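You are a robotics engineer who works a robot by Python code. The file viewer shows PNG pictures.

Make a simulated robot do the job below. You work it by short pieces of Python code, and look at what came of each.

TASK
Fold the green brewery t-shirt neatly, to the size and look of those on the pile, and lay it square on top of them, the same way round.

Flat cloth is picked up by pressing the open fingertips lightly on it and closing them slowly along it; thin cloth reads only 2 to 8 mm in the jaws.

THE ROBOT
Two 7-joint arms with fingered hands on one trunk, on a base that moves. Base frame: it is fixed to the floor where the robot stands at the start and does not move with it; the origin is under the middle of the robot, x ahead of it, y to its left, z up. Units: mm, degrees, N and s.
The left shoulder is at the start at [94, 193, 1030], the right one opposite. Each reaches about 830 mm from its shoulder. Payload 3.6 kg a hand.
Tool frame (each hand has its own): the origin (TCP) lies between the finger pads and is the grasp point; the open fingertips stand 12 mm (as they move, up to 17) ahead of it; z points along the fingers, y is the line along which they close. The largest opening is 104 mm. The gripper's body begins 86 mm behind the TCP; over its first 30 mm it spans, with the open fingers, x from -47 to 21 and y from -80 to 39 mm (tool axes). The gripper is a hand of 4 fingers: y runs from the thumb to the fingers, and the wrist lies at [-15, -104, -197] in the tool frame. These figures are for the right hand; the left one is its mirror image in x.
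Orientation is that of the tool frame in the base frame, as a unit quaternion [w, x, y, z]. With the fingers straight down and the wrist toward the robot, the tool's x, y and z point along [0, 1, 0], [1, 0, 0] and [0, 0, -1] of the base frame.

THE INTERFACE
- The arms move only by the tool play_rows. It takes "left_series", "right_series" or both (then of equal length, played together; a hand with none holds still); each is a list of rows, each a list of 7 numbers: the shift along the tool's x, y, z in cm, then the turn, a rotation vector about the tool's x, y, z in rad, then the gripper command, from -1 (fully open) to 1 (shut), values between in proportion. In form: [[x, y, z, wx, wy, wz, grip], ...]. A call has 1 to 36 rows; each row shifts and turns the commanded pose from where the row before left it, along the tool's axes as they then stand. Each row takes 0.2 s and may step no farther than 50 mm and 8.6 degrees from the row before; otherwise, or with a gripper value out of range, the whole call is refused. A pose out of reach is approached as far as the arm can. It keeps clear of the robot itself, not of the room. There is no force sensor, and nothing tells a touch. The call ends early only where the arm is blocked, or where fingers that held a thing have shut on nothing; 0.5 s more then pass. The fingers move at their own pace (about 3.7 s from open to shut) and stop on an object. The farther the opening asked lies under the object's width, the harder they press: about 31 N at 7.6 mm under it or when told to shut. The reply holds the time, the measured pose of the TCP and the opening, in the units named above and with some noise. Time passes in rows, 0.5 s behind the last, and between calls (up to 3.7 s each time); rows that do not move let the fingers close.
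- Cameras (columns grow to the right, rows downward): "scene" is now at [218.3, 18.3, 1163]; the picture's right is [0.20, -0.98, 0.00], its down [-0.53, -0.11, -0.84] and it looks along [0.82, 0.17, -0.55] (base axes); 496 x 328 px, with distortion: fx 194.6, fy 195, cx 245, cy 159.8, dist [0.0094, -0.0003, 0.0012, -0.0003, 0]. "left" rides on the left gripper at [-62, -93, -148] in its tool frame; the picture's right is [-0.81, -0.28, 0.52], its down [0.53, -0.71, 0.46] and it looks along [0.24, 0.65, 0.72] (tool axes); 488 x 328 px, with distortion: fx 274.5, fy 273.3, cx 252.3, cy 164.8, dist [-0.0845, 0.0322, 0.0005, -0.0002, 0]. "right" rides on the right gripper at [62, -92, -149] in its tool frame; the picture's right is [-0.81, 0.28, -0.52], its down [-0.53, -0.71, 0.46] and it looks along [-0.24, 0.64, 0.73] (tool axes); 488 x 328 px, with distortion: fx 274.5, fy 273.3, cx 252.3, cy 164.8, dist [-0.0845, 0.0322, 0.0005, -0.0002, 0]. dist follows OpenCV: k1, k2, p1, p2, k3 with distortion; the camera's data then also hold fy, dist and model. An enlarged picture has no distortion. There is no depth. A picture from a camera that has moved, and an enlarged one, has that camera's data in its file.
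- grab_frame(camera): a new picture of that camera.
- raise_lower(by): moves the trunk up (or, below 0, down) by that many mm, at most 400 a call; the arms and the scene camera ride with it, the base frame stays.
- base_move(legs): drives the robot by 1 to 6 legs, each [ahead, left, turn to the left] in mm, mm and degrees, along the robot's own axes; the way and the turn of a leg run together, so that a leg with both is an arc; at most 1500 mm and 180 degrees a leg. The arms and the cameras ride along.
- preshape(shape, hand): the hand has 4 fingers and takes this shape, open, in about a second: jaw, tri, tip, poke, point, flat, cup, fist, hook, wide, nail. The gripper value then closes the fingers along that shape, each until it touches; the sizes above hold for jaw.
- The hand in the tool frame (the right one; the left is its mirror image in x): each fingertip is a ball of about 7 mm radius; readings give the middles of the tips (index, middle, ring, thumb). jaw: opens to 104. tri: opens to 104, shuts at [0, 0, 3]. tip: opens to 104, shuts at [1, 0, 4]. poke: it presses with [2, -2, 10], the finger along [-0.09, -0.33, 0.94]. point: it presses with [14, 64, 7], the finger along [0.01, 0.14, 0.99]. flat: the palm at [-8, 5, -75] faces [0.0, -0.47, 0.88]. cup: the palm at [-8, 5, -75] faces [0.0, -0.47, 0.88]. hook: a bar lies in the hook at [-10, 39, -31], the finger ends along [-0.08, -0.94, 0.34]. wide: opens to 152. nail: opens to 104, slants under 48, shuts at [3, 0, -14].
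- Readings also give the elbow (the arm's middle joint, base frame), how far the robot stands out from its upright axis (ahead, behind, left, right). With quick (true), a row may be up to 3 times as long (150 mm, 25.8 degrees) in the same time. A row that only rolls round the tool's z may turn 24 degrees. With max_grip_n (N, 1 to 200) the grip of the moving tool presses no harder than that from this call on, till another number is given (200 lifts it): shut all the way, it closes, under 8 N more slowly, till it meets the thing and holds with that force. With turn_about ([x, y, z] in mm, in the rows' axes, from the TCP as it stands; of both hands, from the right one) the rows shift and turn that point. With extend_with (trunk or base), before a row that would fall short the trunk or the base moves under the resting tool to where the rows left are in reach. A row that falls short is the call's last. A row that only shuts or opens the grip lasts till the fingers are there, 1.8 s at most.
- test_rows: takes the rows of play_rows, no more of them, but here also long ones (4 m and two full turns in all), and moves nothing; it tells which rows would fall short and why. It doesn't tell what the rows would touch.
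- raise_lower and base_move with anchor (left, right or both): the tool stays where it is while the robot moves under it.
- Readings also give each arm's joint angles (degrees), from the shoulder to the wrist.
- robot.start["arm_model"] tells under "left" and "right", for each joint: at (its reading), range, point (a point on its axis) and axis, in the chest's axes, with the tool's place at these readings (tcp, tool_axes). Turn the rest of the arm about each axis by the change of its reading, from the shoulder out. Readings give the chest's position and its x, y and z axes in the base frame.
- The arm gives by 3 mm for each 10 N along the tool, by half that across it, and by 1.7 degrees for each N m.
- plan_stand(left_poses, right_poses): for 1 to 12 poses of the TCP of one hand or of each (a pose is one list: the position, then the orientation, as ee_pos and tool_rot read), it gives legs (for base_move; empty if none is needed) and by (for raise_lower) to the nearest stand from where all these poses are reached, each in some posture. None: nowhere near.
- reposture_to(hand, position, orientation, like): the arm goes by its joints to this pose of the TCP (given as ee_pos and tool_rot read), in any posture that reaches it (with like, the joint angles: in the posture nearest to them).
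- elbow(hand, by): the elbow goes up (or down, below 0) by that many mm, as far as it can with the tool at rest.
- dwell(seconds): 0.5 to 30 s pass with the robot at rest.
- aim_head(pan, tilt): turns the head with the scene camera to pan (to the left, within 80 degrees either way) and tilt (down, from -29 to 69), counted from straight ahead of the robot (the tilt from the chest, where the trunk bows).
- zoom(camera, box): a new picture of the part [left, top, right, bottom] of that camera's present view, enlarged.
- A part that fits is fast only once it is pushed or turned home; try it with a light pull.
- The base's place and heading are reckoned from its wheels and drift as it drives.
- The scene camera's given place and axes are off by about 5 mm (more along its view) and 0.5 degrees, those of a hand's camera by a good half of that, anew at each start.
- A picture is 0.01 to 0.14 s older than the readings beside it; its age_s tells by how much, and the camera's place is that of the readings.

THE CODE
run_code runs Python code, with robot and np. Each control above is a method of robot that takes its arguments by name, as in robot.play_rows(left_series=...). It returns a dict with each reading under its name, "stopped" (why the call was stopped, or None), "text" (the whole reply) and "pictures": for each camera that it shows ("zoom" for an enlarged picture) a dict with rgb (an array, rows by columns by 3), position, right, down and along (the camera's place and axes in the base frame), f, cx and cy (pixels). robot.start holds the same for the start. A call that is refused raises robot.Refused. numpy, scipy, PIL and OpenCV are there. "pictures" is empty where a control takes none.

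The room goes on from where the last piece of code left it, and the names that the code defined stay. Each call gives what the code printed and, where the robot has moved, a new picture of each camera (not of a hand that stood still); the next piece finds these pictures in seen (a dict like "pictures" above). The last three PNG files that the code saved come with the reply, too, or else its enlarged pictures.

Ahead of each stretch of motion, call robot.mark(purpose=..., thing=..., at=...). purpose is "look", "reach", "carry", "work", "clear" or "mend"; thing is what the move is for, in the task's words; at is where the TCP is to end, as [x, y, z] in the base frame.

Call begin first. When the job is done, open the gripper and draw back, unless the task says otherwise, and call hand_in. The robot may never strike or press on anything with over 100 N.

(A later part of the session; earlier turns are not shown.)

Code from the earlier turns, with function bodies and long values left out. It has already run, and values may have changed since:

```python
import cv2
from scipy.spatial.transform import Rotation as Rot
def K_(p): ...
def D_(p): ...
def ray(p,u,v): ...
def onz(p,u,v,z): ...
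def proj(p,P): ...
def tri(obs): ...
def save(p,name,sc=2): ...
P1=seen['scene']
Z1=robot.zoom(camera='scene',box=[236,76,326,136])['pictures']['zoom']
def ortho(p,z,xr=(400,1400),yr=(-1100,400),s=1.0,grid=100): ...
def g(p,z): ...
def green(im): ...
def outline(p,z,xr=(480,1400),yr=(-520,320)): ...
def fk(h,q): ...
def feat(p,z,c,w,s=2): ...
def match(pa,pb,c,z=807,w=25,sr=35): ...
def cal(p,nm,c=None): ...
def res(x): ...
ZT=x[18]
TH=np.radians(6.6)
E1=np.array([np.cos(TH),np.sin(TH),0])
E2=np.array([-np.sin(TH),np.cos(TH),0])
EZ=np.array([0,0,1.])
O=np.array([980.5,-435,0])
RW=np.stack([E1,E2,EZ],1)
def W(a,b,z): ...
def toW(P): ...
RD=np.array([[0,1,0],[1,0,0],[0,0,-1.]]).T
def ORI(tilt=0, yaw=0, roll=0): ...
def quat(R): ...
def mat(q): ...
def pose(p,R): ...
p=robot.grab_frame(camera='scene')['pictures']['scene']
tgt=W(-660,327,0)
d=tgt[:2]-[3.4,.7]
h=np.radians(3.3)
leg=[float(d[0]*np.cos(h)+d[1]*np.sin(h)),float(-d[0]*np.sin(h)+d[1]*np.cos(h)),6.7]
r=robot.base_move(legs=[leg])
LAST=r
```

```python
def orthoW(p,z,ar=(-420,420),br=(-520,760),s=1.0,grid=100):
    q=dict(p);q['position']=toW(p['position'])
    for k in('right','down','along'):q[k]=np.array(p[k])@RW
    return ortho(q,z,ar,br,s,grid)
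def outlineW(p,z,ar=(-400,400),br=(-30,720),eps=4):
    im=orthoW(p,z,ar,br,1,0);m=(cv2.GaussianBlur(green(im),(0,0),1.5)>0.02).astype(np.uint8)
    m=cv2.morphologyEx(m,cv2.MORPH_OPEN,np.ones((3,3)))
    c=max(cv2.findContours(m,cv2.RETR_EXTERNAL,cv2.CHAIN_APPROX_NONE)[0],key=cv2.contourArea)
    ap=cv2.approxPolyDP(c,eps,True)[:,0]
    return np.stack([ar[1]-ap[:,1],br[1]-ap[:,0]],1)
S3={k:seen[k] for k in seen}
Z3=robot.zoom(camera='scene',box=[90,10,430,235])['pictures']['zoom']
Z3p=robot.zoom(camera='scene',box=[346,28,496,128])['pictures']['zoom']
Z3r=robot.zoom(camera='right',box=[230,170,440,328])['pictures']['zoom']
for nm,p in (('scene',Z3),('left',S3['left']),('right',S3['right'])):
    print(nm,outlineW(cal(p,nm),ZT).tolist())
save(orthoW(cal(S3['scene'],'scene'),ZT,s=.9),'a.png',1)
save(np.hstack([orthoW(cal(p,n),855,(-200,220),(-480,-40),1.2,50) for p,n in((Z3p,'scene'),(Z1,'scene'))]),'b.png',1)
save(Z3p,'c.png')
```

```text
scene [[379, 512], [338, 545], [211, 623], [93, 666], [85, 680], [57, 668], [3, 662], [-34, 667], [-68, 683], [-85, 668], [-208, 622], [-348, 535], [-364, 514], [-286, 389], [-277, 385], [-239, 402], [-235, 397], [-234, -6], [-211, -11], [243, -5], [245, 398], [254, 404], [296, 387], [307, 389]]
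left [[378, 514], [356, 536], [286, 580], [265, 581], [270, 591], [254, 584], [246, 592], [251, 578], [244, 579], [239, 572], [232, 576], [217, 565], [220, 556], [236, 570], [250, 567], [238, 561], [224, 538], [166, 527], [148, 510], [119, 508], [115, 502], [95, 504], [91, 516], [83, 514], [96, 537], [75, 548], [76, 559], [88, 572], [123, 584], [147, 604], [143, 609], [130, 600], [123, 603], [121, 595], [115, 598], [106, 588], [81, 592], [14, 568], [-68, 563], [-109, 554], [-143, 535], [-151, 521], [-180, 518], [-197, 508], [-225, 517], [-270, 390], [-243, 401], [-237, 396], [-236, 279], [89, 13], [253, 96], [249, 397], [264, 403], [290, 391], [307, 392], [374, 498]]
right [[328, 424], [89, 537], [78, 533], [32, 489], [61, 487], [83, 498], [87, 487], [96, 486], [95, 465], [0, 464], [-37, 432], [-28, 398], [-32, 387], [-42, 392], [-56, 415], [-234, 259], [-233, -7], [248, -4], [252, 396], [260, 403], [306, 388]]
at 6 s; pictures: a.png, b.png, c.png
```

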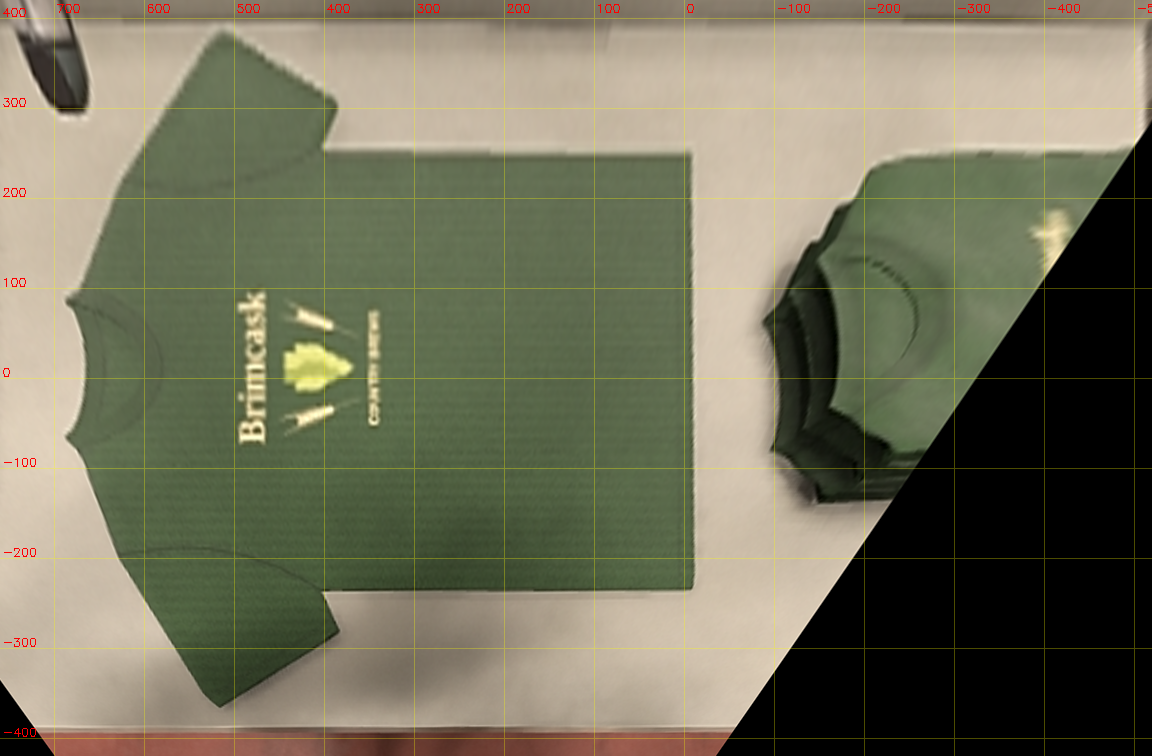

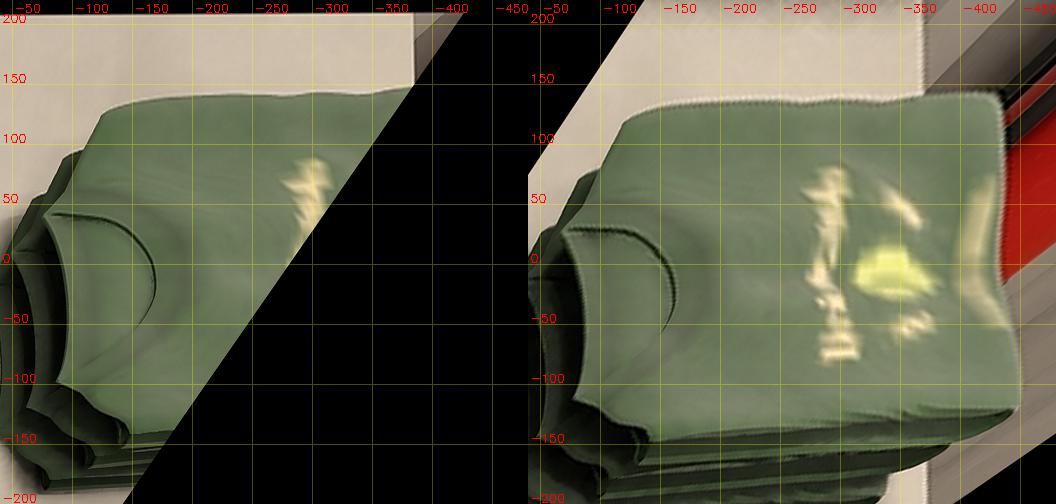

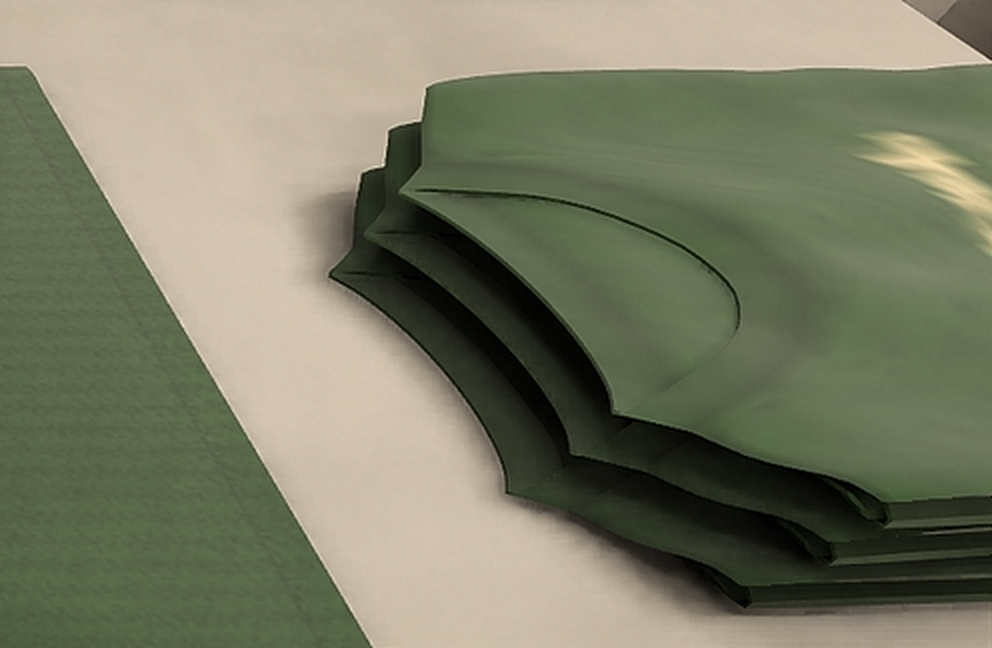

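```python
from scipy.spatial.transform import Slerp
from scipy.interpolate import PchipInterpolator
CMD={}
def sync(r=None,hands=('left','right')):
    r=r or LAST
    for h in hands: CMD[h]=[np.array(r[h+'_ee_pos'],float),mat(r[h+'_tool_rot']),CMD[h][2] if h in CMD else -1.]
def G(o): return float(np.clip(1-o/52.,-1,1))
def rows_from(h,seq):
    p,R,_=CMD[h];rows=[]
    for p2,R2,g_ in seq:
        rows.append([*map(float,R.T@(p2-p)/10),*map(float,Rot.from_matrix(R.T@R2).as_rotvec()),float(g_)]);p,R=p2,R2
    return rows
def path(h,wps,n,ease=True):
    # wps: list of (pos,R,grip); smooth curve from the present command through them
    pts=[CMD[h]]+[list(w) for w in wps]
    P=np.array([w[0] for w in pts]);Rs=Rot.from_matrix([w[1] for w in pts]);gs=[w[2] for w in pts]
    d=np.linalg.norm(np.diff(P,axis=0),axis=1)+200*(Rs[:-1].inv()*Rs[1:]).magnitude()+1e-3
    s=np.r_[0,np.cumsum(d)]/d.sum();s[-1]=1
    t=np.arange(1,n+1)/n
    if ease: t=0.5*t+0.5*(t*t*(3-2*t))
    t=np.clip(t,0,1)
    return list(zip(PchipInterpolator(s,P)(t),Slerp(s,Rs)(t).as_matrix(),np.interp(t,s,gs)))
def brief(r):
    print('stopped:',r['stopped'],'t',r['clock'],'chest',r['chest position'])
    for h in('left','right'):
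        print(h,'W',toW(r[h+'_ee_pos']).round(1),'err',(toW(r[h+'_ee_pos'])-toW(CMD[h][0])).round(1),'rot err',np.degrees(Rot.from_matrix(CMD[h][1].T@mat(r[h+'_tool_rot'])).as_rotvec()).round(1),'gap',r[h+'_finger_gap'],'tips',r[h+'_fingertips'],'q',r[h+'_joint angles'])
def play(L=None,R=None,test=False,quiet=False,**kw):
    global LAST
    a={}
    if L is not None:a['left_series']=rows_from('left',L)
    if R is not None:a['right_series']=rows_from('right',R)
    if test: print(robot.test_rows(**a)['text']);return
    r=robot.play_rows(**a,**kw);LAST=r
    if L is not None:CMD['left']=list(L[-1])
    if R is not None:CMD['right']=list(R[-1])
    if not quiet or r['stopped']:brief(r)
    return r
def mark(pu,th,p): robot.mark(purpose=pu,thing=th,at=[float(v) for v in p])
SH='green brewery t-shirt'
sync()
L=path('left',[(W(-132,621,ZT+60),ORI(),G(64))],11);R=path('right',[(W(-132,21,ZT+60),ORI(),G(64))],11)
play(L,R,test=True)
```

```text
every row is in reach
left fingertips at the last pose, as now bent (base frame): [[836.0, 168.0, 864.0], [835.0, 185.0, 863.0], [834.0, 202.0, 867.0], [719.0, 160.0, 865.0]]
right fingertips at the last pose, as now bent (base frame): [[904.0, -417.0, 863.0], [907.0, -433.0, 862.0], [909.0, -450.0, 866.0], [788.0, -436.0, 864.0]]
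at 6 s; pictures: scene
```

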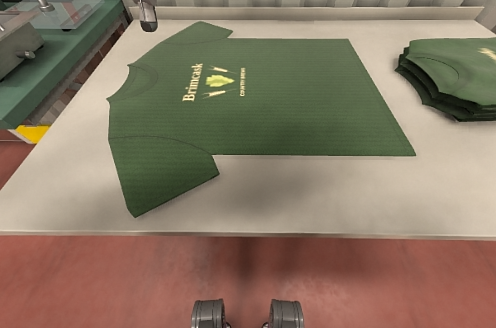

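```python
mark('reach',SH,W(-132,21,ZT+10))
r=play(L,R)
```

```text
stopped: None t 8.2 chest [360.6, -179.5, 1043.3]
left W [-132.3  621.3  867.2] err [-0.3  0.3  0.9] rot err [ 0.  -0.2 -0.3] gap 65.9 tips [[-6.2, 40.4, 3.8], [11.2, 39.5, 4.7], [26.2, 39.5, -0.3], [-0.4, -40.0, 3.7]] q [128.1, 75.2, -85.7, 118.8, 66.8, -68.8, 47.8]
right W [-132.3   20.7  866.1] err [-0.3 -0.3 -0.2] rot err [0.2 0.1 0.1] gap 66.8 tips [[6.0, 39.8, 5.6], [-10.3, 39.0, 4.3], [-27.6, 39.9, -0.1], [-0.2, -40.4, 3.1]] q [9.1, 119.4, 18.5, 118.4, 76.1, -41.9, 56.4]
at 8 s; pictures: scene, right, left
```

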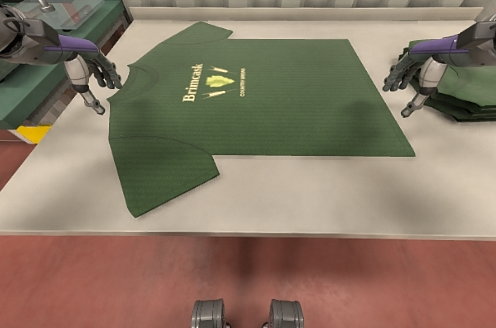

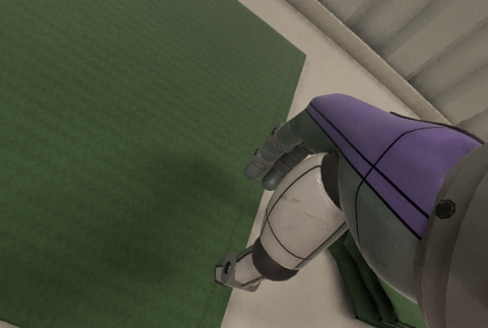

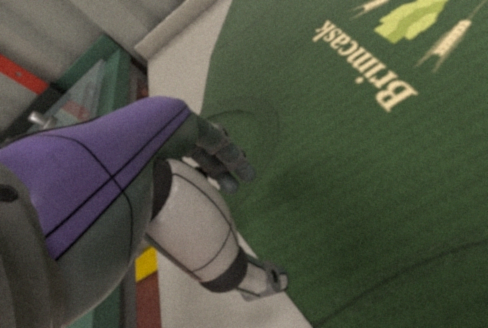

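```python
S4=dict(seen)
def featW(p,z,c,w,s=2):
    im=orthoW(p,z,(c[0]-w,c[0]+w),(c[1]-w,c[1]+w),s,0).astype(np.float32);return cv2.GaussianBlur(im[...,0],(0,0),2)
def matchW(pa,pb,c,z,w=25,sr=20):
    m=cv2.matchTemplate(featW(pb,z,c,w+sr),featW(pa,z,c,w),cv2.TM_CCOEFF_NORMED);i=np.unravel_index(m.argmax(),m.shape)
    return (sr-float(i[0])/2,sr-float(i[1])/2,round(float(m.max()),2))
for z in (798,802,806,810,814):
    print(z,matchW(cal(S3['left'],'left'),cal(S4['left'],'left'),(-35,480),z,35),matchW(cal(S3['left'],'left'),cal(S4['left'],'left'),(40,480),z,35),matchW(cal(S3['right'],'right'),cal(S4['right'],'right'),(245,5),z,25),matchW(cal(S3['right'],'right'),cal(S4['left'],'left'),(10,425),z,30))
save(np.hstack([orthoW(cal(S4['left'],'left'),ZT,(-280,120),(400,760),1.4,50),orthoW(cal(S4['right'],'right'),ZT,(-280,120),(-200,160),1.4,50)]),'a.png',1)
```

```text
798 (3.5, -3.5, 0.99) (4.5, -3.5, 0.98) (2.5, -3.0, 1.0) (2.0, -9.5, 0.99)
802 (2.5, -0.5, 0.99) (3.0, -0.5, 0.99) (-1.5, -2.0, 1.0) (1.0, -4.0, 0.99)
806 (1.5, 2.0, 0.99) (1.5, 2.0, 0.99) (-5.5, -1.5, 1.0) (-0.5, 1.0, 0.99)
810 (0.5, 4.5, 0.99) (-0.5, 5.0, 0.99) (-9.5, -0.5, 1.0) (-2.5, 6.5, 0.99)
814 (-1.0, 7.0, 0.98) (-2.5, 7.5, 0.98) (-13.5, 0.0, 1.0) (-4.0, 11.5, 0.99)
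at 8 s; pictures: a.png
```

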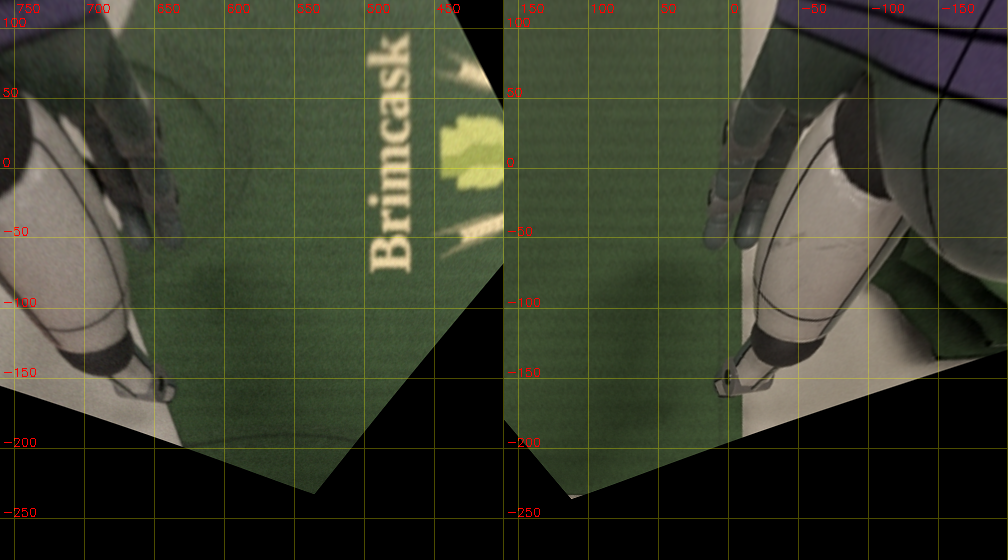

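```python
ZT=803.
mark('reach',SH,W(-129,19,813))
L=path('left',[(W(-129,623,825),ORI(),G(64)),(W(-129,623,813),ORI(),G(64))],6);R=path('right',[(W(-129,19,825),ORI(),G(64)),(W(-129,19,813),ORI(),G(64))],6)
r=play(L,R)
```

```text
stopped: None t 9.9 chest [360.4, -179.5, 1043.4]
left W [-128.8  623.1  814. ] err [0.2 0.1 1. ] rot err [-0.2 -0.   0.3] gap 65.4 tips [[-6.4, 39.0, 3.8], [11.2, 39.5, 4.7], [26.2, 39.5, -0.3], [-0.4, -40.0, 3.7]] q [121.1, 75.1, -88.1, 118.0, 59.9, -61.8, 50.0]
right W [-128.8   19.5  813.9] err [0.2 0.5 0.9] rot err [-0.   0.2  0.3] gap 67.0 tips [[6.0, 39.8, 5.6], [-10.3, 39.0, 4.3], [-27.7, 39.7, 0.3], [-0.2, -40.4, 3.1]] q [-0.7, 119.0, 19.5, 117.8, 64.0, -37.7, 65.2]
at 10 s; pictures: scene, right, left
```

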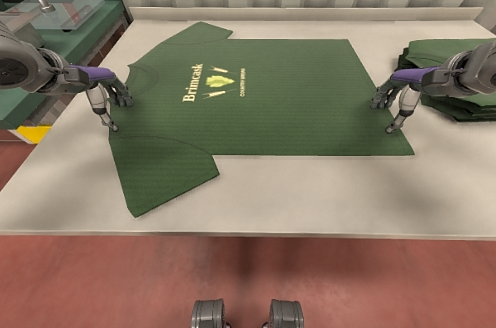

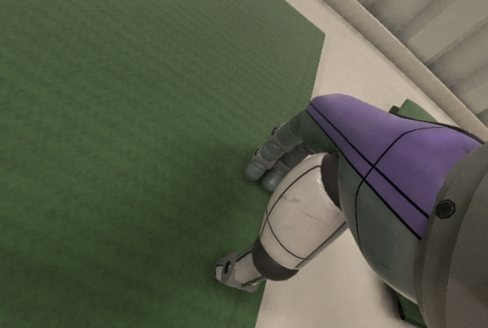

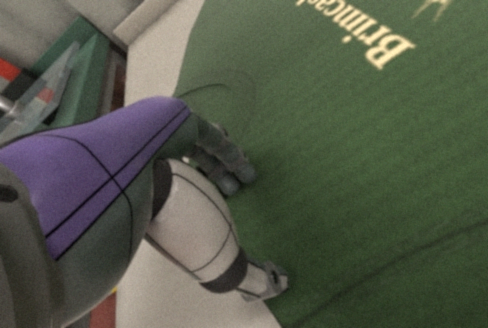

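```python
L=path('left',[(W(-129,623,810),ORI(),G(64))],2);R=path('right',[(W(-129,19,810),ORI(),G(64))],2)
r=play(L,R)
```

```text
stopped: None t 11.6 chest [360.0, -179.4, 1043.4]
left W [-128.7  623.   813.4] err [0.3 0.  3.4] rot err [-0.3 -0.   0.3] gap 64.0 tips [[-6.4, 39.0, 3.8], [11.2, 39.5, 4.7], [26.2, 39.5, -0.3], [-0.4, -40.0, 3.7]] q [120.9, 75.1, -88.1, 118.1, 59.5, -61.6, 50.2]
right W [-128.3   19.5  813.3] err [0.7 0.5 3.3] rot err [-0.1  0.2  0.1] gap 37.8 tips [[6.3, 25.8, 4.9], [-11.3, 25.5, 1.8], [-27.4, 21.5, -0.1], [0.9, -25.1, 1.8]] q [-1.0, 119.1, 19.6, 117.6, 63.9, -37.4, 65.2]
at 12 s; pictures: scene, right
```

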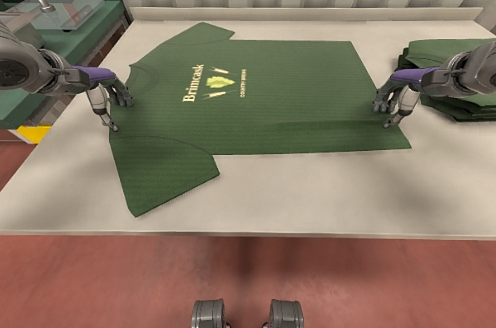

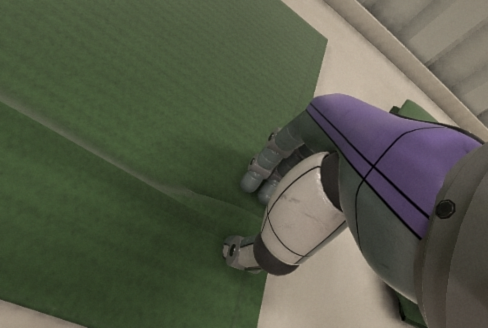

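```python
mark('work',SH,W(-129,19,811))
n=13
L=[(W(-129,623,810.5),ORI(),G(max(0,64-5.4*(i+1)))) for i in range(n)]
R=[(W(-129,19,810.5),ORI(),G(max(0,min(34,64-5.4*(i+1))))) for i in range(n)]
r=play(L,R)
robot.zoom(camera='right',box=[170,140,350,300]);robot.zoom(camera='left',box=[150,140,330,300])
```

```text
stopped: None t 17.6 chest [360.1, -179.3, 1043.4]
left W [-129.   623.4  813.3] err [-0.   0.4  2.8] rot err [-0.2 -0.   0.3] gap 6.5 tips [[-6.6, 10.5, 4.0], [9.6, 11.2, 3.2], [26.9, 6.0, 0.1], [-1.5, -3.6, 0.3]] q [120.9, 75.1, -88.1, 118.1, 59.6, -61.6, 50.2]
right W [-128.8   19.4  812.7] err [0.2 0.4 2.2] rot err [-0.1  0.2  0.1] gap 7.3 tips [[9.3, 10.4, 3.2], [-10.1, 8.3, 3.1], [-27.6, 7.3, -0.1], [1.4, -2.5, 0.1]] q [-1.0, 118.9, 19.5, 117.7, 63.7, -37.4, 65.3]
at 18 s; pictures: scene, right, left, 036_zoom.png, 037_zoom.png
```

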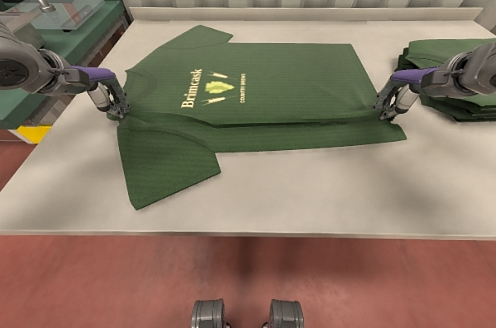

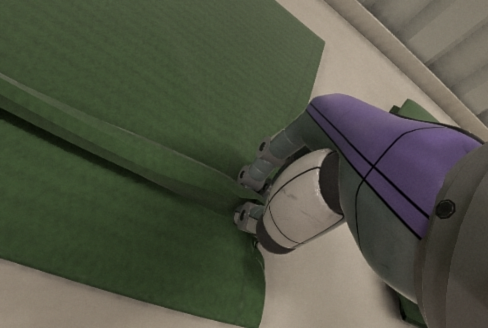

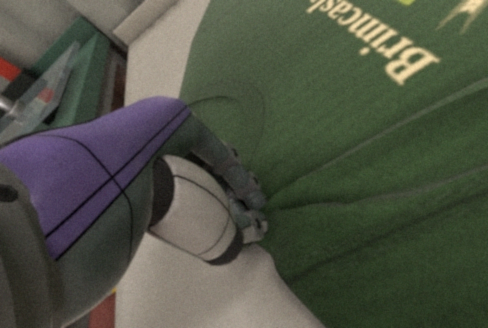

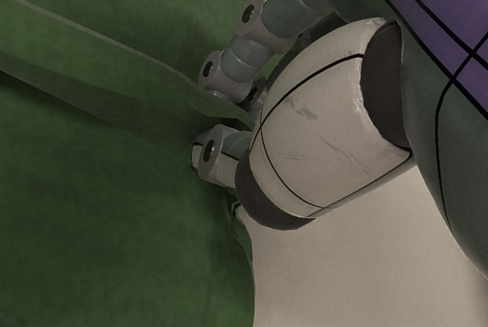

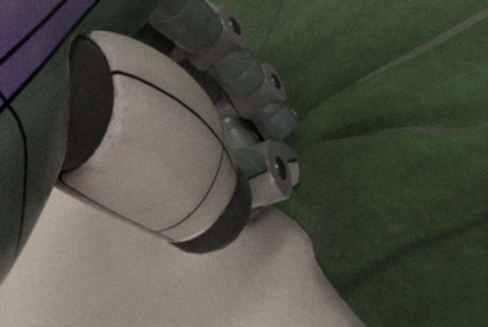

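```python
S5=dict(seen)
Z=robot.zoom(camera='scene',box=[90,10,430,235])['pictures']['zoom']
print(outlineW(cal(Z,'scene'),ZT).tolist());print(outlineW(cal(Z3,'scene'),ZT).tolist())
save(Z,'a.png')
def both(wps,n,bl=623,br=19,g=1.):
    return (path('left',[(W(a,bl,z),ORI(t),g) for a,z,t in wps],n),path('right',[(W(a,br,z),ORI(t),g) for a,z,t in wps],n))
L,R=both([(-129,850,0),(-95,960,5),(-30,1070,15)],16)
play(L,R,test=True)
```

```text
[[358, 517], [193, 625], [79, 666], [63, 683], [30, 669], [-18, 664], [-38, 646], [-66, 641], [-78, 626], [-105, 620], [-111, 630], [-122, 624], [-133, 627], [-121, 652], [-122, 664], [-134, 653], [-137, 634], [-148, 622], [-162, 624], [-207, 606], [-338, 535], [-350, 522], [-349, 514], [-279, 387], [-271, 383], [-228, 396], [-210, 140], [-188, -12], [-149, -16], [-136, 0], [-119, -13], [-131, 18], [-119, 20], [-95, -1], [-93, 25], [-29, -7], [221, -10], [227, 398], [237, 403], [276, 386], [286, 388], [358, 502]]
[[388, 514], [345, 548], [218, 626], [100, 669], [91, 683], [40, 667], [2, 666], [-32, 671], [-64, 687], [-79, 672], [-200, 628], [-347, 537], [-363, 516], [-283, 388], [-277, 385], [-233, 400], [-231, -10], [-169, -14], [251, -8], [253, 400], [261, 405], [303, 388], [314, 389]]
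every row is in reach
left fingertips at the last pose, as now bent (base frame): [[891.0, 176.0, 1070.0], [889.0, 192.0, 1071.0], [882.0, 208.0, 1072.0], [876.0, 179.0, 1070.0]]
right fingertips at the last pose, as now bent (base frame): [[958.0, -409.0, 1070.0], [958.0, -428.0, 1070.0], [957.0, -447.0, 1072.0], [946.0, -418.0, 1070.0]]
at 18 s; pictures: scene, a.png
```

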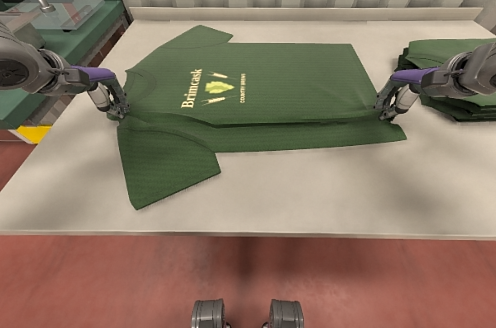

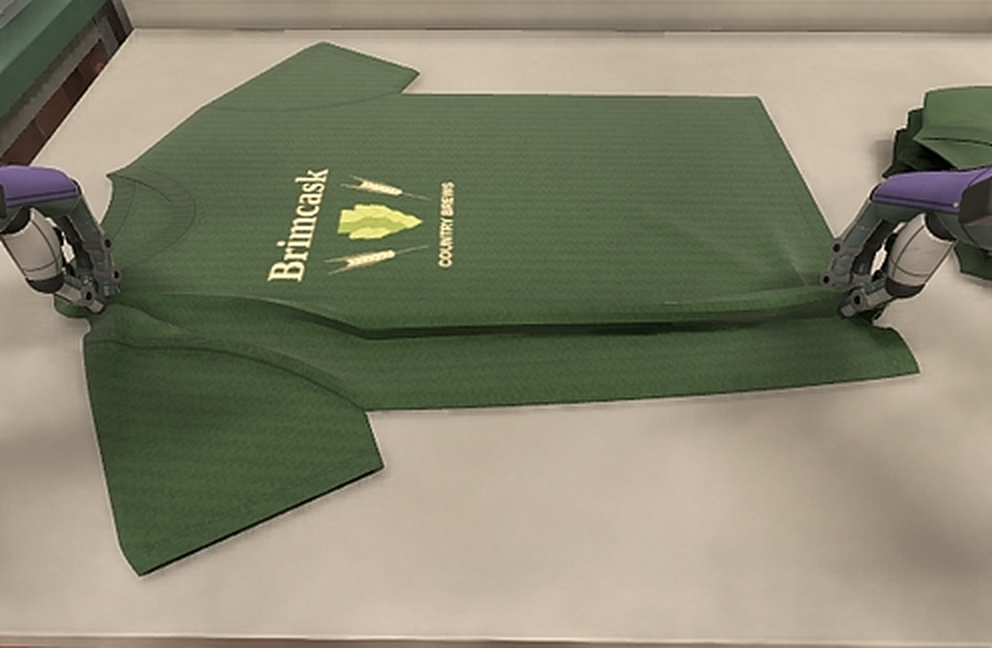

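```python
mark('work',SH,W(-35,19,1050))
L,R=both([(-129,850,0),(-95,955,5),(-35,1050,12)],16,bl=625,br=17)
r=play(L,R)
save(robot.zoom(camera='scene',box=[0,0,496,240])['pictures']['zoom'],'a.png')
```

```text
stopped: None t 21.4 chest [361.0, -179.4, 1042.1]
left W [ -35.1  625.4 1050.2] err [-0.1  0.4  0.2] rot err [-0.1  0.3  0.1] gap 3.0 tips [[-6.8, 10.6, 3.9], [10.8, 11.2, 3.5], [27.8, 3.7, 1.1], [-1.7, -1.6, -0.3]] q [143.2, 59.5, -77.5, 93.7, 72.9, -75.7, 34.1]
right W [ -34.7   17.2 1049.8] err [ 0.3  0.2 -0.2] rot err [-0.2  0.1  0. ] gap 4.7 tips [[6.9, 10.6, 4.2], [-10.3, 8.5, 3.2], [-28.2, 5.0, -0.1], [1.4, -2.5, 0.1]] q [10.4, 130.7, 32.9, 93.5, 100.1, -44.4, 35.2]
at 22 s; pictures: scene, right, left, a.png
```

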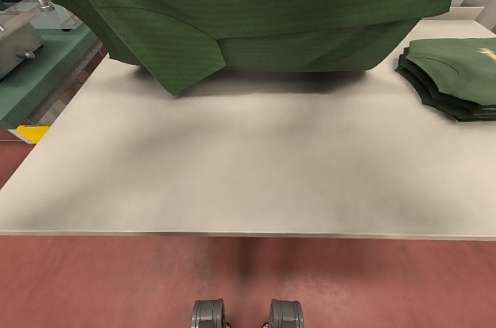

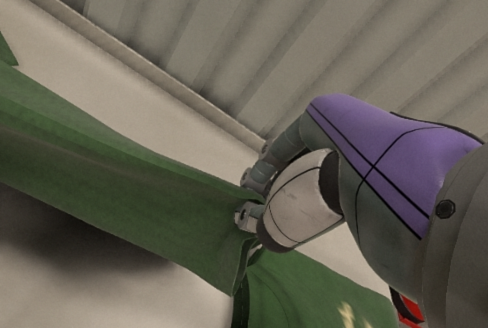

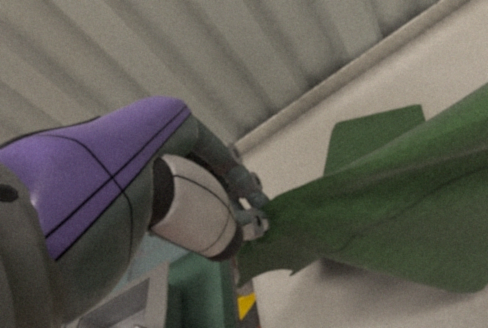

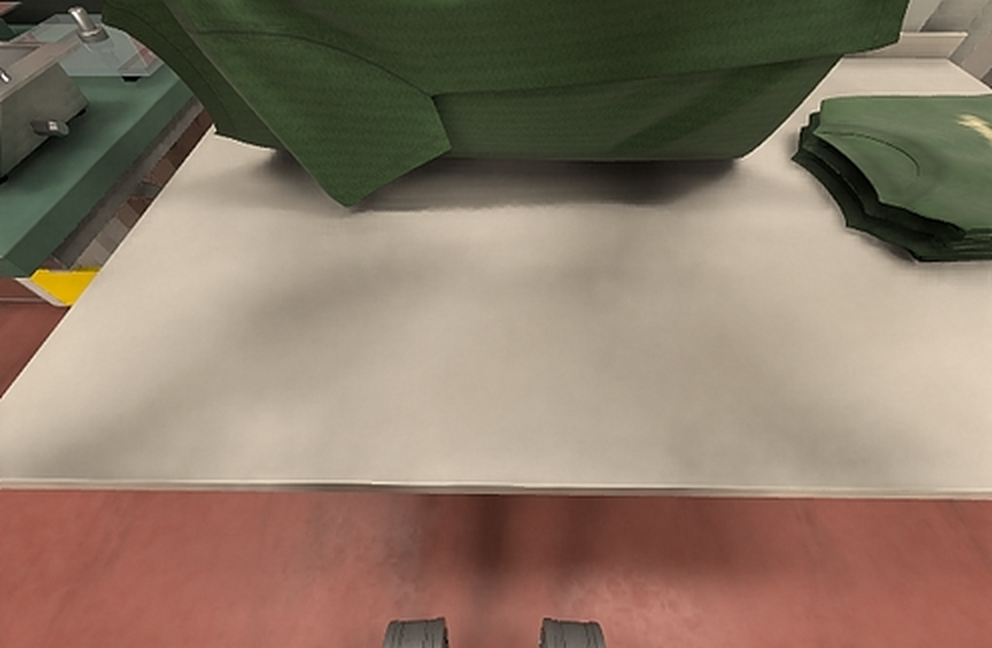

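```python
S6=dict(seen)
Zt=robot.zoom(camera='scene',box=[130,50,250,130])['pictures']['zoom'];save(Zt,'a.png')
Zl=robot.zoom(camera='left',box=[288,190,488,328])['pictures']['zoom'];save(Zl,'b.png')
Zr=robot.zoom(camera='right',box=[180,190,380,328])['pictures']['zoom'];save(Zr,'c.png')
sc=cal(S6['scene'],'scene');lc=cal(S6['left'],'left')
print(toW(onz(sc,174,96,801)),toW(onz(sc,225,68,801)))
X,e=tri([(sc,173,95),(lc,478,292)]);print(toW(X),e)
```

```text
[-48.162 520.983 801.   ] [ 80.493 397.525 801.   ]
[-67.526 512.62  819.899] [np.float64(0.4360320672933717), np.float64(1.0113102947112822)]
at 22 s; pictures: a.png, b.png, c.png
```

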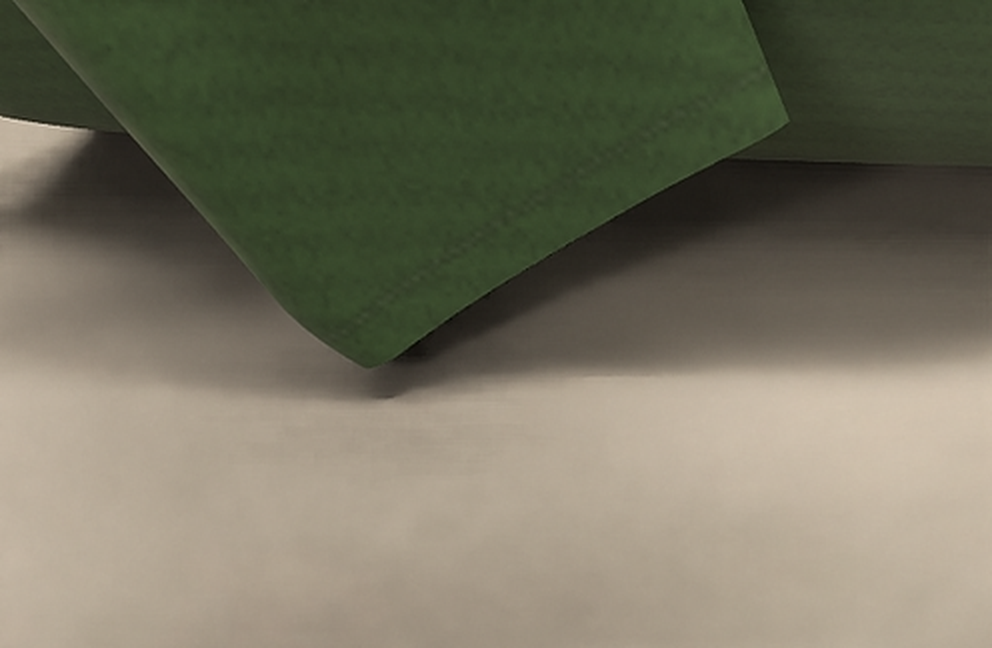

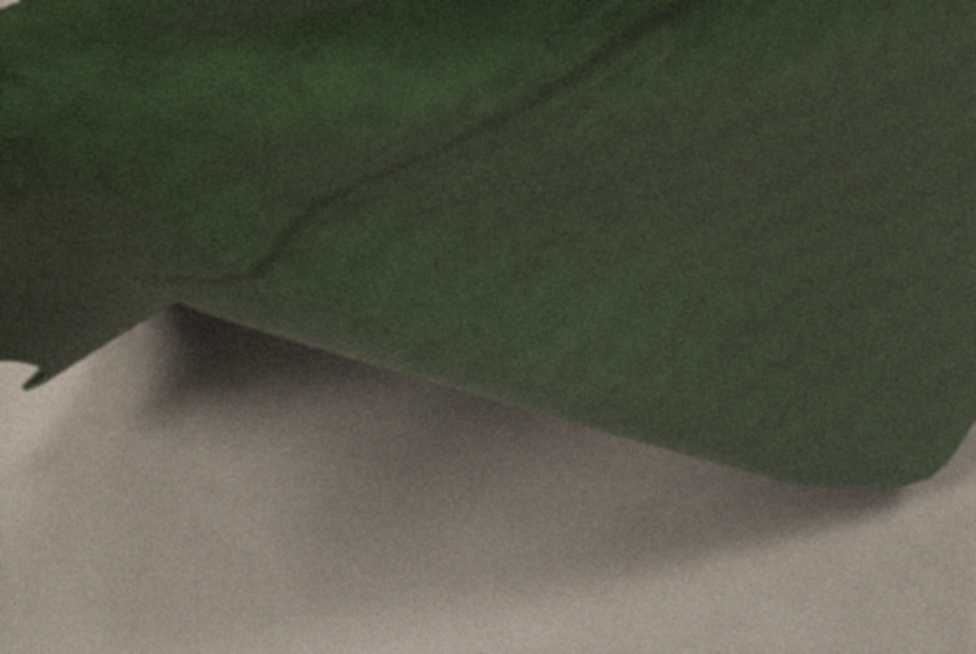

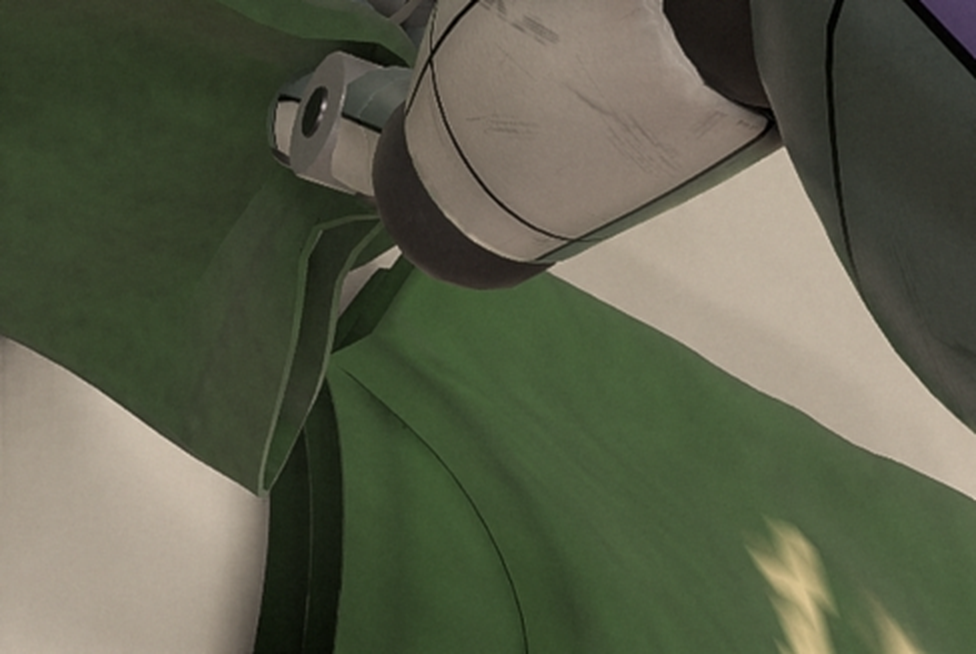

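```python
for t in (35,28):
    L,R=both([(5,1050,12),(-12,1032,14),(-70,1005,18),(-150,925,t-8),(-225,855,t-2),(-275,822,t)],26,bl=625,br=17)
    play(L,R,test=True)
```

```text
left hand would fall short: row 18, 19, 20, 21, 22, 23, 24, 25, 26 (row 18: joint 4 at its end (1 is at the shoulder); short by 15.0 mm and 1.0 degrees; the last pose is in reach with the trunk moved by 100.0 mm; with extend_with the robot looks for a place from which the rows are in reach)
right hand would fall short: row 18, 19, 20, 21, 22, 23, 24, 25, 26 (row 18: joint 4 at its end (1 is at the shoulder); short by 10.0 mm and 1.0 degrees; the last pose is in reach with the trunk moved by 100.0 mm; with extend_with the robot looks for a place from which the rows are in reach)
left fingertips at the last pose, as now bent (base frame): [[647.0, 148.0, 825.0], [645.0, 166.0, 825.0], [636.0, 181.0, 824.0], [634.0, 152.0, 821.0]]
right fingertips at the last pose, as now bent (base frame): [[716.0, -441.0, 825.0], [714.0, -459.0, 824.0], [712.0, -477.0, 825.0], [703.0, -448.0, 821.0]]
left hand would fall short: row 19, 20, 21, 22, 23, 24, 25, 26 (row 19: joint 4 at its end (1 is at the shoulder); short by 18.0 mm and 1.0 degrees; the last pose is in reach with the trunk moved by 100.0 mm; with extend_with the robot looks for a place from which the rows are in reach)
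right hand would fall short: row 19, 20, 21, 22, 23, 24, 25, 26 (row 19: joint 4 at its end (1 is at the shoulder); short by 15.0 mm and 1.0 degrees; the last pose is in reach with the trunk moved by 100.0 mm; with extend_with the robot looks for a place from which the rows are in reach)
left fingertips at the last pose, as now bent (base frame): [[647.0, 148.0, 824.0], [645.0, 166.0, 824.0], [636.0, 181.0, 823.0], [634.0, 152.0, 821.0]]
right fingertips at the last pose, as now bent (base frame): [[716.0, -441.0, 824.0], [714.0, -459.0, 823.0], [712.0, -477.0, 824.0], [703.0, -448.0, 821.0]]
at 22 s; pictures: scene
```

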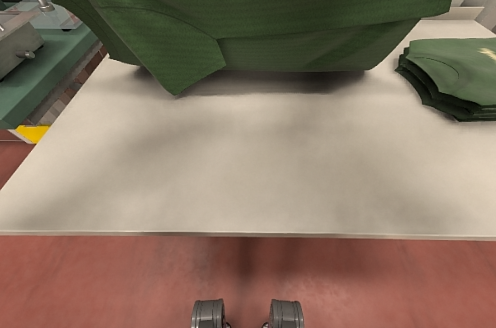

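```python
mark('work',SH,W(-35,17,1050))
r=robot.raise_lower(by=130,anchor='both');LAST=r;brief(r);print(r['chest axes'],r['trunk travel left (down, up)'],r['head pan, tilt'])
L,R=both([(5,1050,12),(-12,1032,14),(-70,1005,18),(-150,925,24),(-225,855,30),(-275,822,33)],26,bl=625,br=17)
play(L,R,test=True)
```

```text
stopped: None t 25.0 chest [338.9, -182.1, 1161.7]
left W [ -35.3  624.5 1049.9] err [-0.3 -0.5 -0.1] rot err [-0.1  0.3  0.1] gap 3.2 tips [[-7.7, 11.4, 4.1], [9.2, 11.3, 4.1], [27.8, 3.7, 1.1], [-1.7, -1.6, -0.3]] q [126.7, 62.7, -87.2, 98.5, 63.8, -59.9, 42.1]
right W [ -34.6   17.6 1049.2] err [ 0.4  0.6 -0.8] rot err [0.3 0.1 0.1] gap 4.7 tips [[6.9, 10.6, 4.2], [-10.3, 8.5, 3.2], [-28.2, 5.0, -0.1], [1.4, -2.5, 0.1]] q [-7.6, 132.2, 25.3, 97.9, 81.5, -28.9, 53.6]
[[0.8653, 0.104, -0.4904], [-0.1194, 0.9928, 0.0], [0.4869, 0.0585, 0.8715]] [-388.0, 148.0] [0.0, 55.9]
every row is in reach
left fingertips at the last pose, as now bent (base frame): [[647.0, 147.0, 825.0], [645.0, 164.0, 825.0], [636.0, 181.0, 824.0], [634.0, 152.0, 821.0]]
right fingertips at the last pose, as now bent (base frame): [[715.0, -441.0, 824.0], [714.0, -459.0, 824.0], [712.0, -477.0, 824.0], [703.0, -448.0, 821.0]]
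at 25 s; pictures: scene
```

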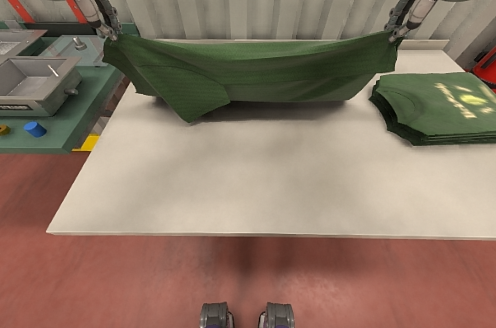

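```python
S7=dict(seen);Z7p=robot.zoom(camera='scene',box=[360,60,496,150])['pictures']['zoom']
L,R=both([(5,1050,12),(-12,1032,14),(-70,1005,18),(-150,925,24),(-225,855,30),(-275,822,33)],28,bl=627,br=15)
mark('work',SH,W(-275,15,822))
r=play(L[:18],R[:18])
save(robot.zoom(camera='scene',box=[40,30,440,260])['pictures']['zoom'],'a.png')
```

```text
stopped: None t 29.6 chest [338.4, -182.1, 1164.5]
left W [-174.2  626.2  902.8] err [-1.1 -0.8  0.6] rot err [ 0.2 -0.1 -0.2] gap 3.1 tips [[-7.7, 11.4, 4.1], [9.2, 11.3, 4.1], [27.8, 3.7, 1.1], [-1.7, -1.6, -0.3]] q [97.0, 86.8, -94.5, 132.9, 0.9, -45.9, 89.7]
right W [-173.    15.3  902.2] err [0.1 0.3 0. ] rot err [ 0.1 -0.2 -0. ] gap 4.5 tips [[6.9, 10.6, 4.2], [-10.3, 8.5, 3.2], [-28.2, 5.0, -0.1], [1.4, -2.5, 0.1]] q [-26.6, 93.4, 27.2, 132.2, -1.8, -44.2, 94.3]
at 30 s; pictures: scene, right, left, a.png
```

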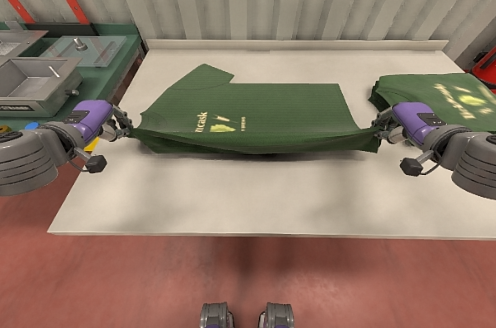

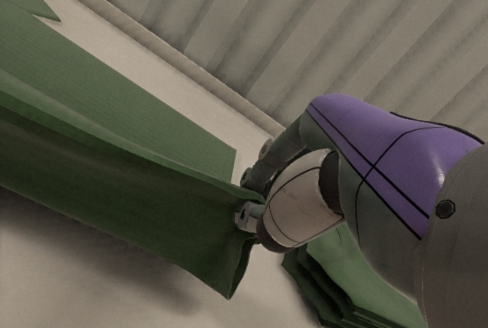

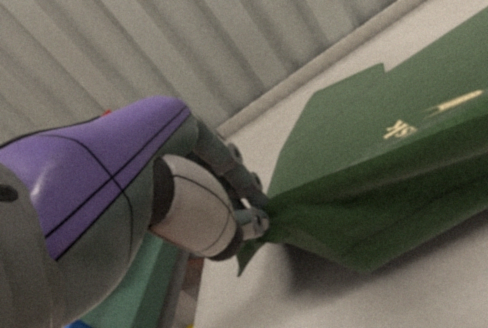

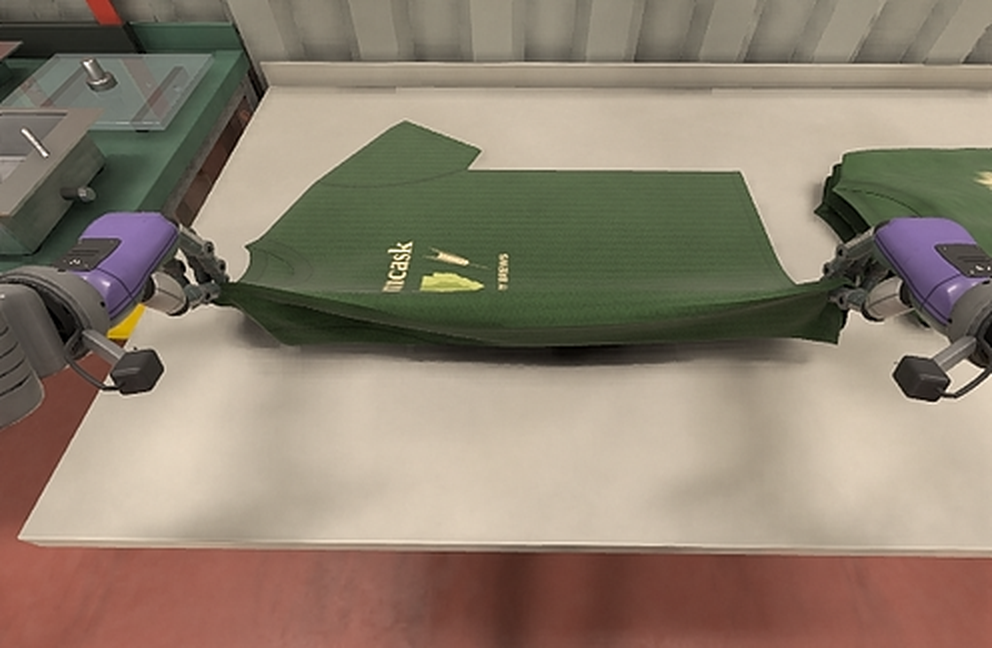

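```python
print(outlineW(cal(seen['scene'],'scene'),ZT).tolist())
L,R=both([(-215,872,29),(-255,845,32),(-285,822,33)],10,bl=627,br=15)
mark('work',SH,W(-285,15,822))
play(L,R,test=True)
```

```text
[[-73, 703], [-94, 693], [-106, 694], [-107, 670], [-165, 592], [-167, 338], [-162, 335], [-157, 341], [-154, 334], [-163, 326], [-156, 314], [-162, 290], [-155, 263], [-158, 170], [-145, 30], [-154, -29], [-119, -29], [-116, -23], [-109, -29], [-72, -29], [-69, -17], [-38, -11], [153, -9], [157, 394], [162, 402], [171, 403], [203, 390], [217, 393], [287, 504], [288, 516], [266, 538], [113, 631], [11, 668], [-7, 683], [-34, 671], [-67, 672], [-75, 682]]
every row is in reach
left fingertips at the last pose, as now bent (base frame): [[637.0, 148.0, 825.0], [635.0, 165.0, 825.0], [626.0, 182.0, 824.0], [624.0, 153.0, 821.0]]
right fingertips at the last pose, as now bent (base frame): [[706.0, -444.0, 825.0], [705.0, -462.0, 824.0], [703.0, -480.0, 825.0], [693.0, -451.0, 821.0]]
at 30 s; pictures: scene
```

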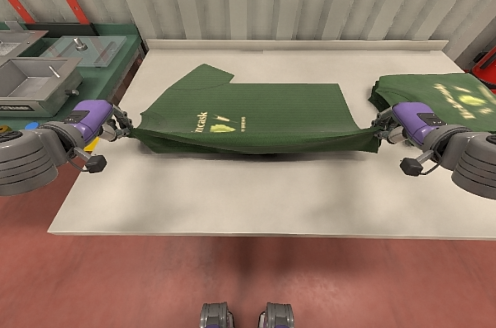

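```python
r=play(L,R)
Z=robot.zoom(camera='scene',box=[70,50,420,280])['pictures']['zoom'];save(Z,'a.png')
print(outlineW(cal(Z,'scene'),ZT).tolist())
```

```text
stopped: None t 32.8 chest [338.4, -182.1, 1164.4]
left W [-285.1  625.9  822.3] err [-0.1 -1.1  0.3] rot err [ 0.1 -0.1 -0. ] gap 3.1 tips [[-7.7, 11.4, 4.1], [9.2, 11.3, 4.1], [27.8, 3.7, 1.1], [-1.7, -1.6, -0.3]] q [75.8, 89.6, -109.9, 136.2, -52.5, -59.8, 123.1]
right W [-285.5   15.   822.1] err [-0.5  0.   0.1] rot err [ 0.1 -0.1  0.1] gap 4.5 tips [[6.9, 10.6, 4.2], [-10.3, 8.5, 3.2], [-28.2, 5.0, -0.1], [1.4, -2.5, 0.1]] q [-32.5, 69.1, 8.7, 135.5, -49.1, -41.6, 107.1]
[[201, 532], [62, 620], [-72, 671], [-85, 686], [-110, 673], [-148, 665], [-197, 666], [-228, 674], [-251, 633], [-264, 626], [-269, 636], [-279, 628], [-282, 605], [-276, 588], [-287, 501], [-292, 121], [-277, -5], [-287, -23], [-262, -15], [-262, 14], [-234, -15], [82, -7], [83, 399], [93, 404], [128, 388], [142, 394], [213, 510], [213, 519]]
at 33 s; pictures: scene, right, left, a.png
```

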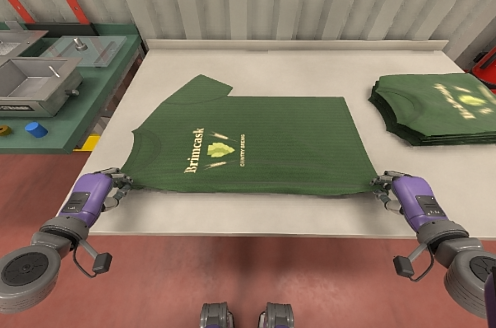

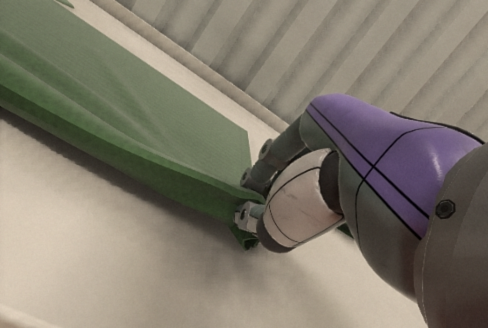

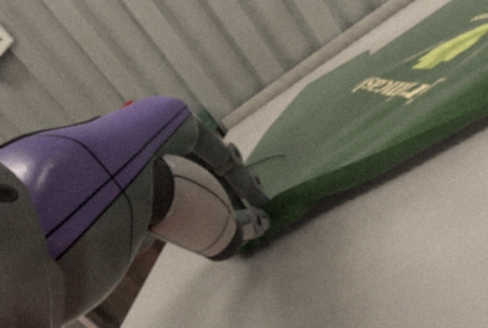

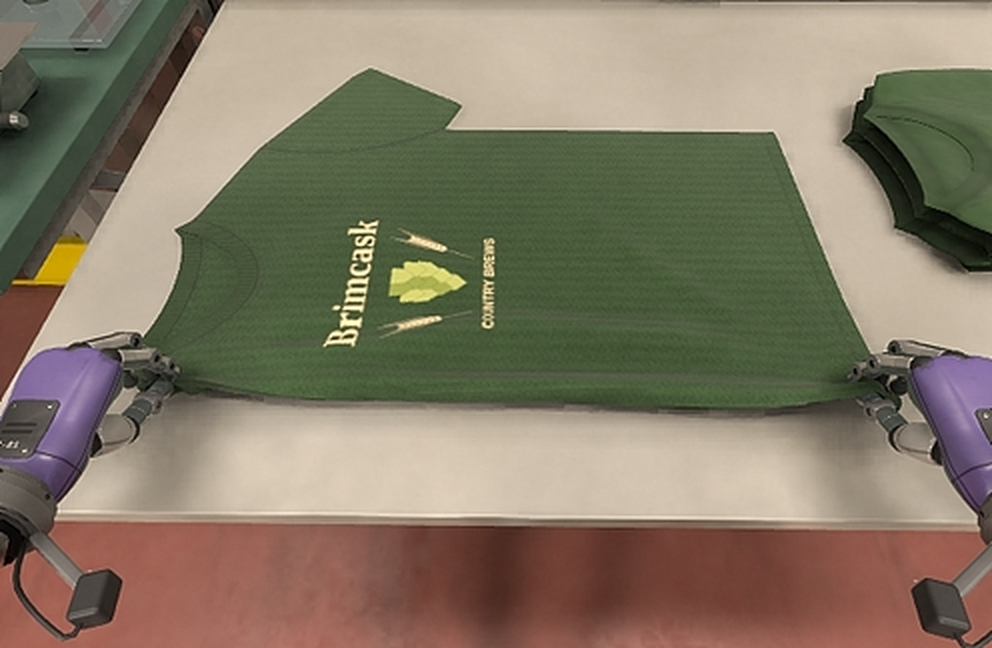

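```python
save(robot.zoom(camera='right',box=[190,170,310,270])['pictures']['zoom'],'a.png')
save(robot.zoom(camera='left',box=[200,170,330,270])['pictures']['zoom'],'b.png')
save(robot.zoom(camera='scene',box=[340,155,420,210])['pictures']['zoom'],'c.png')
```

```text
at 33 s; pictures: a.png, b.png, c.png
```

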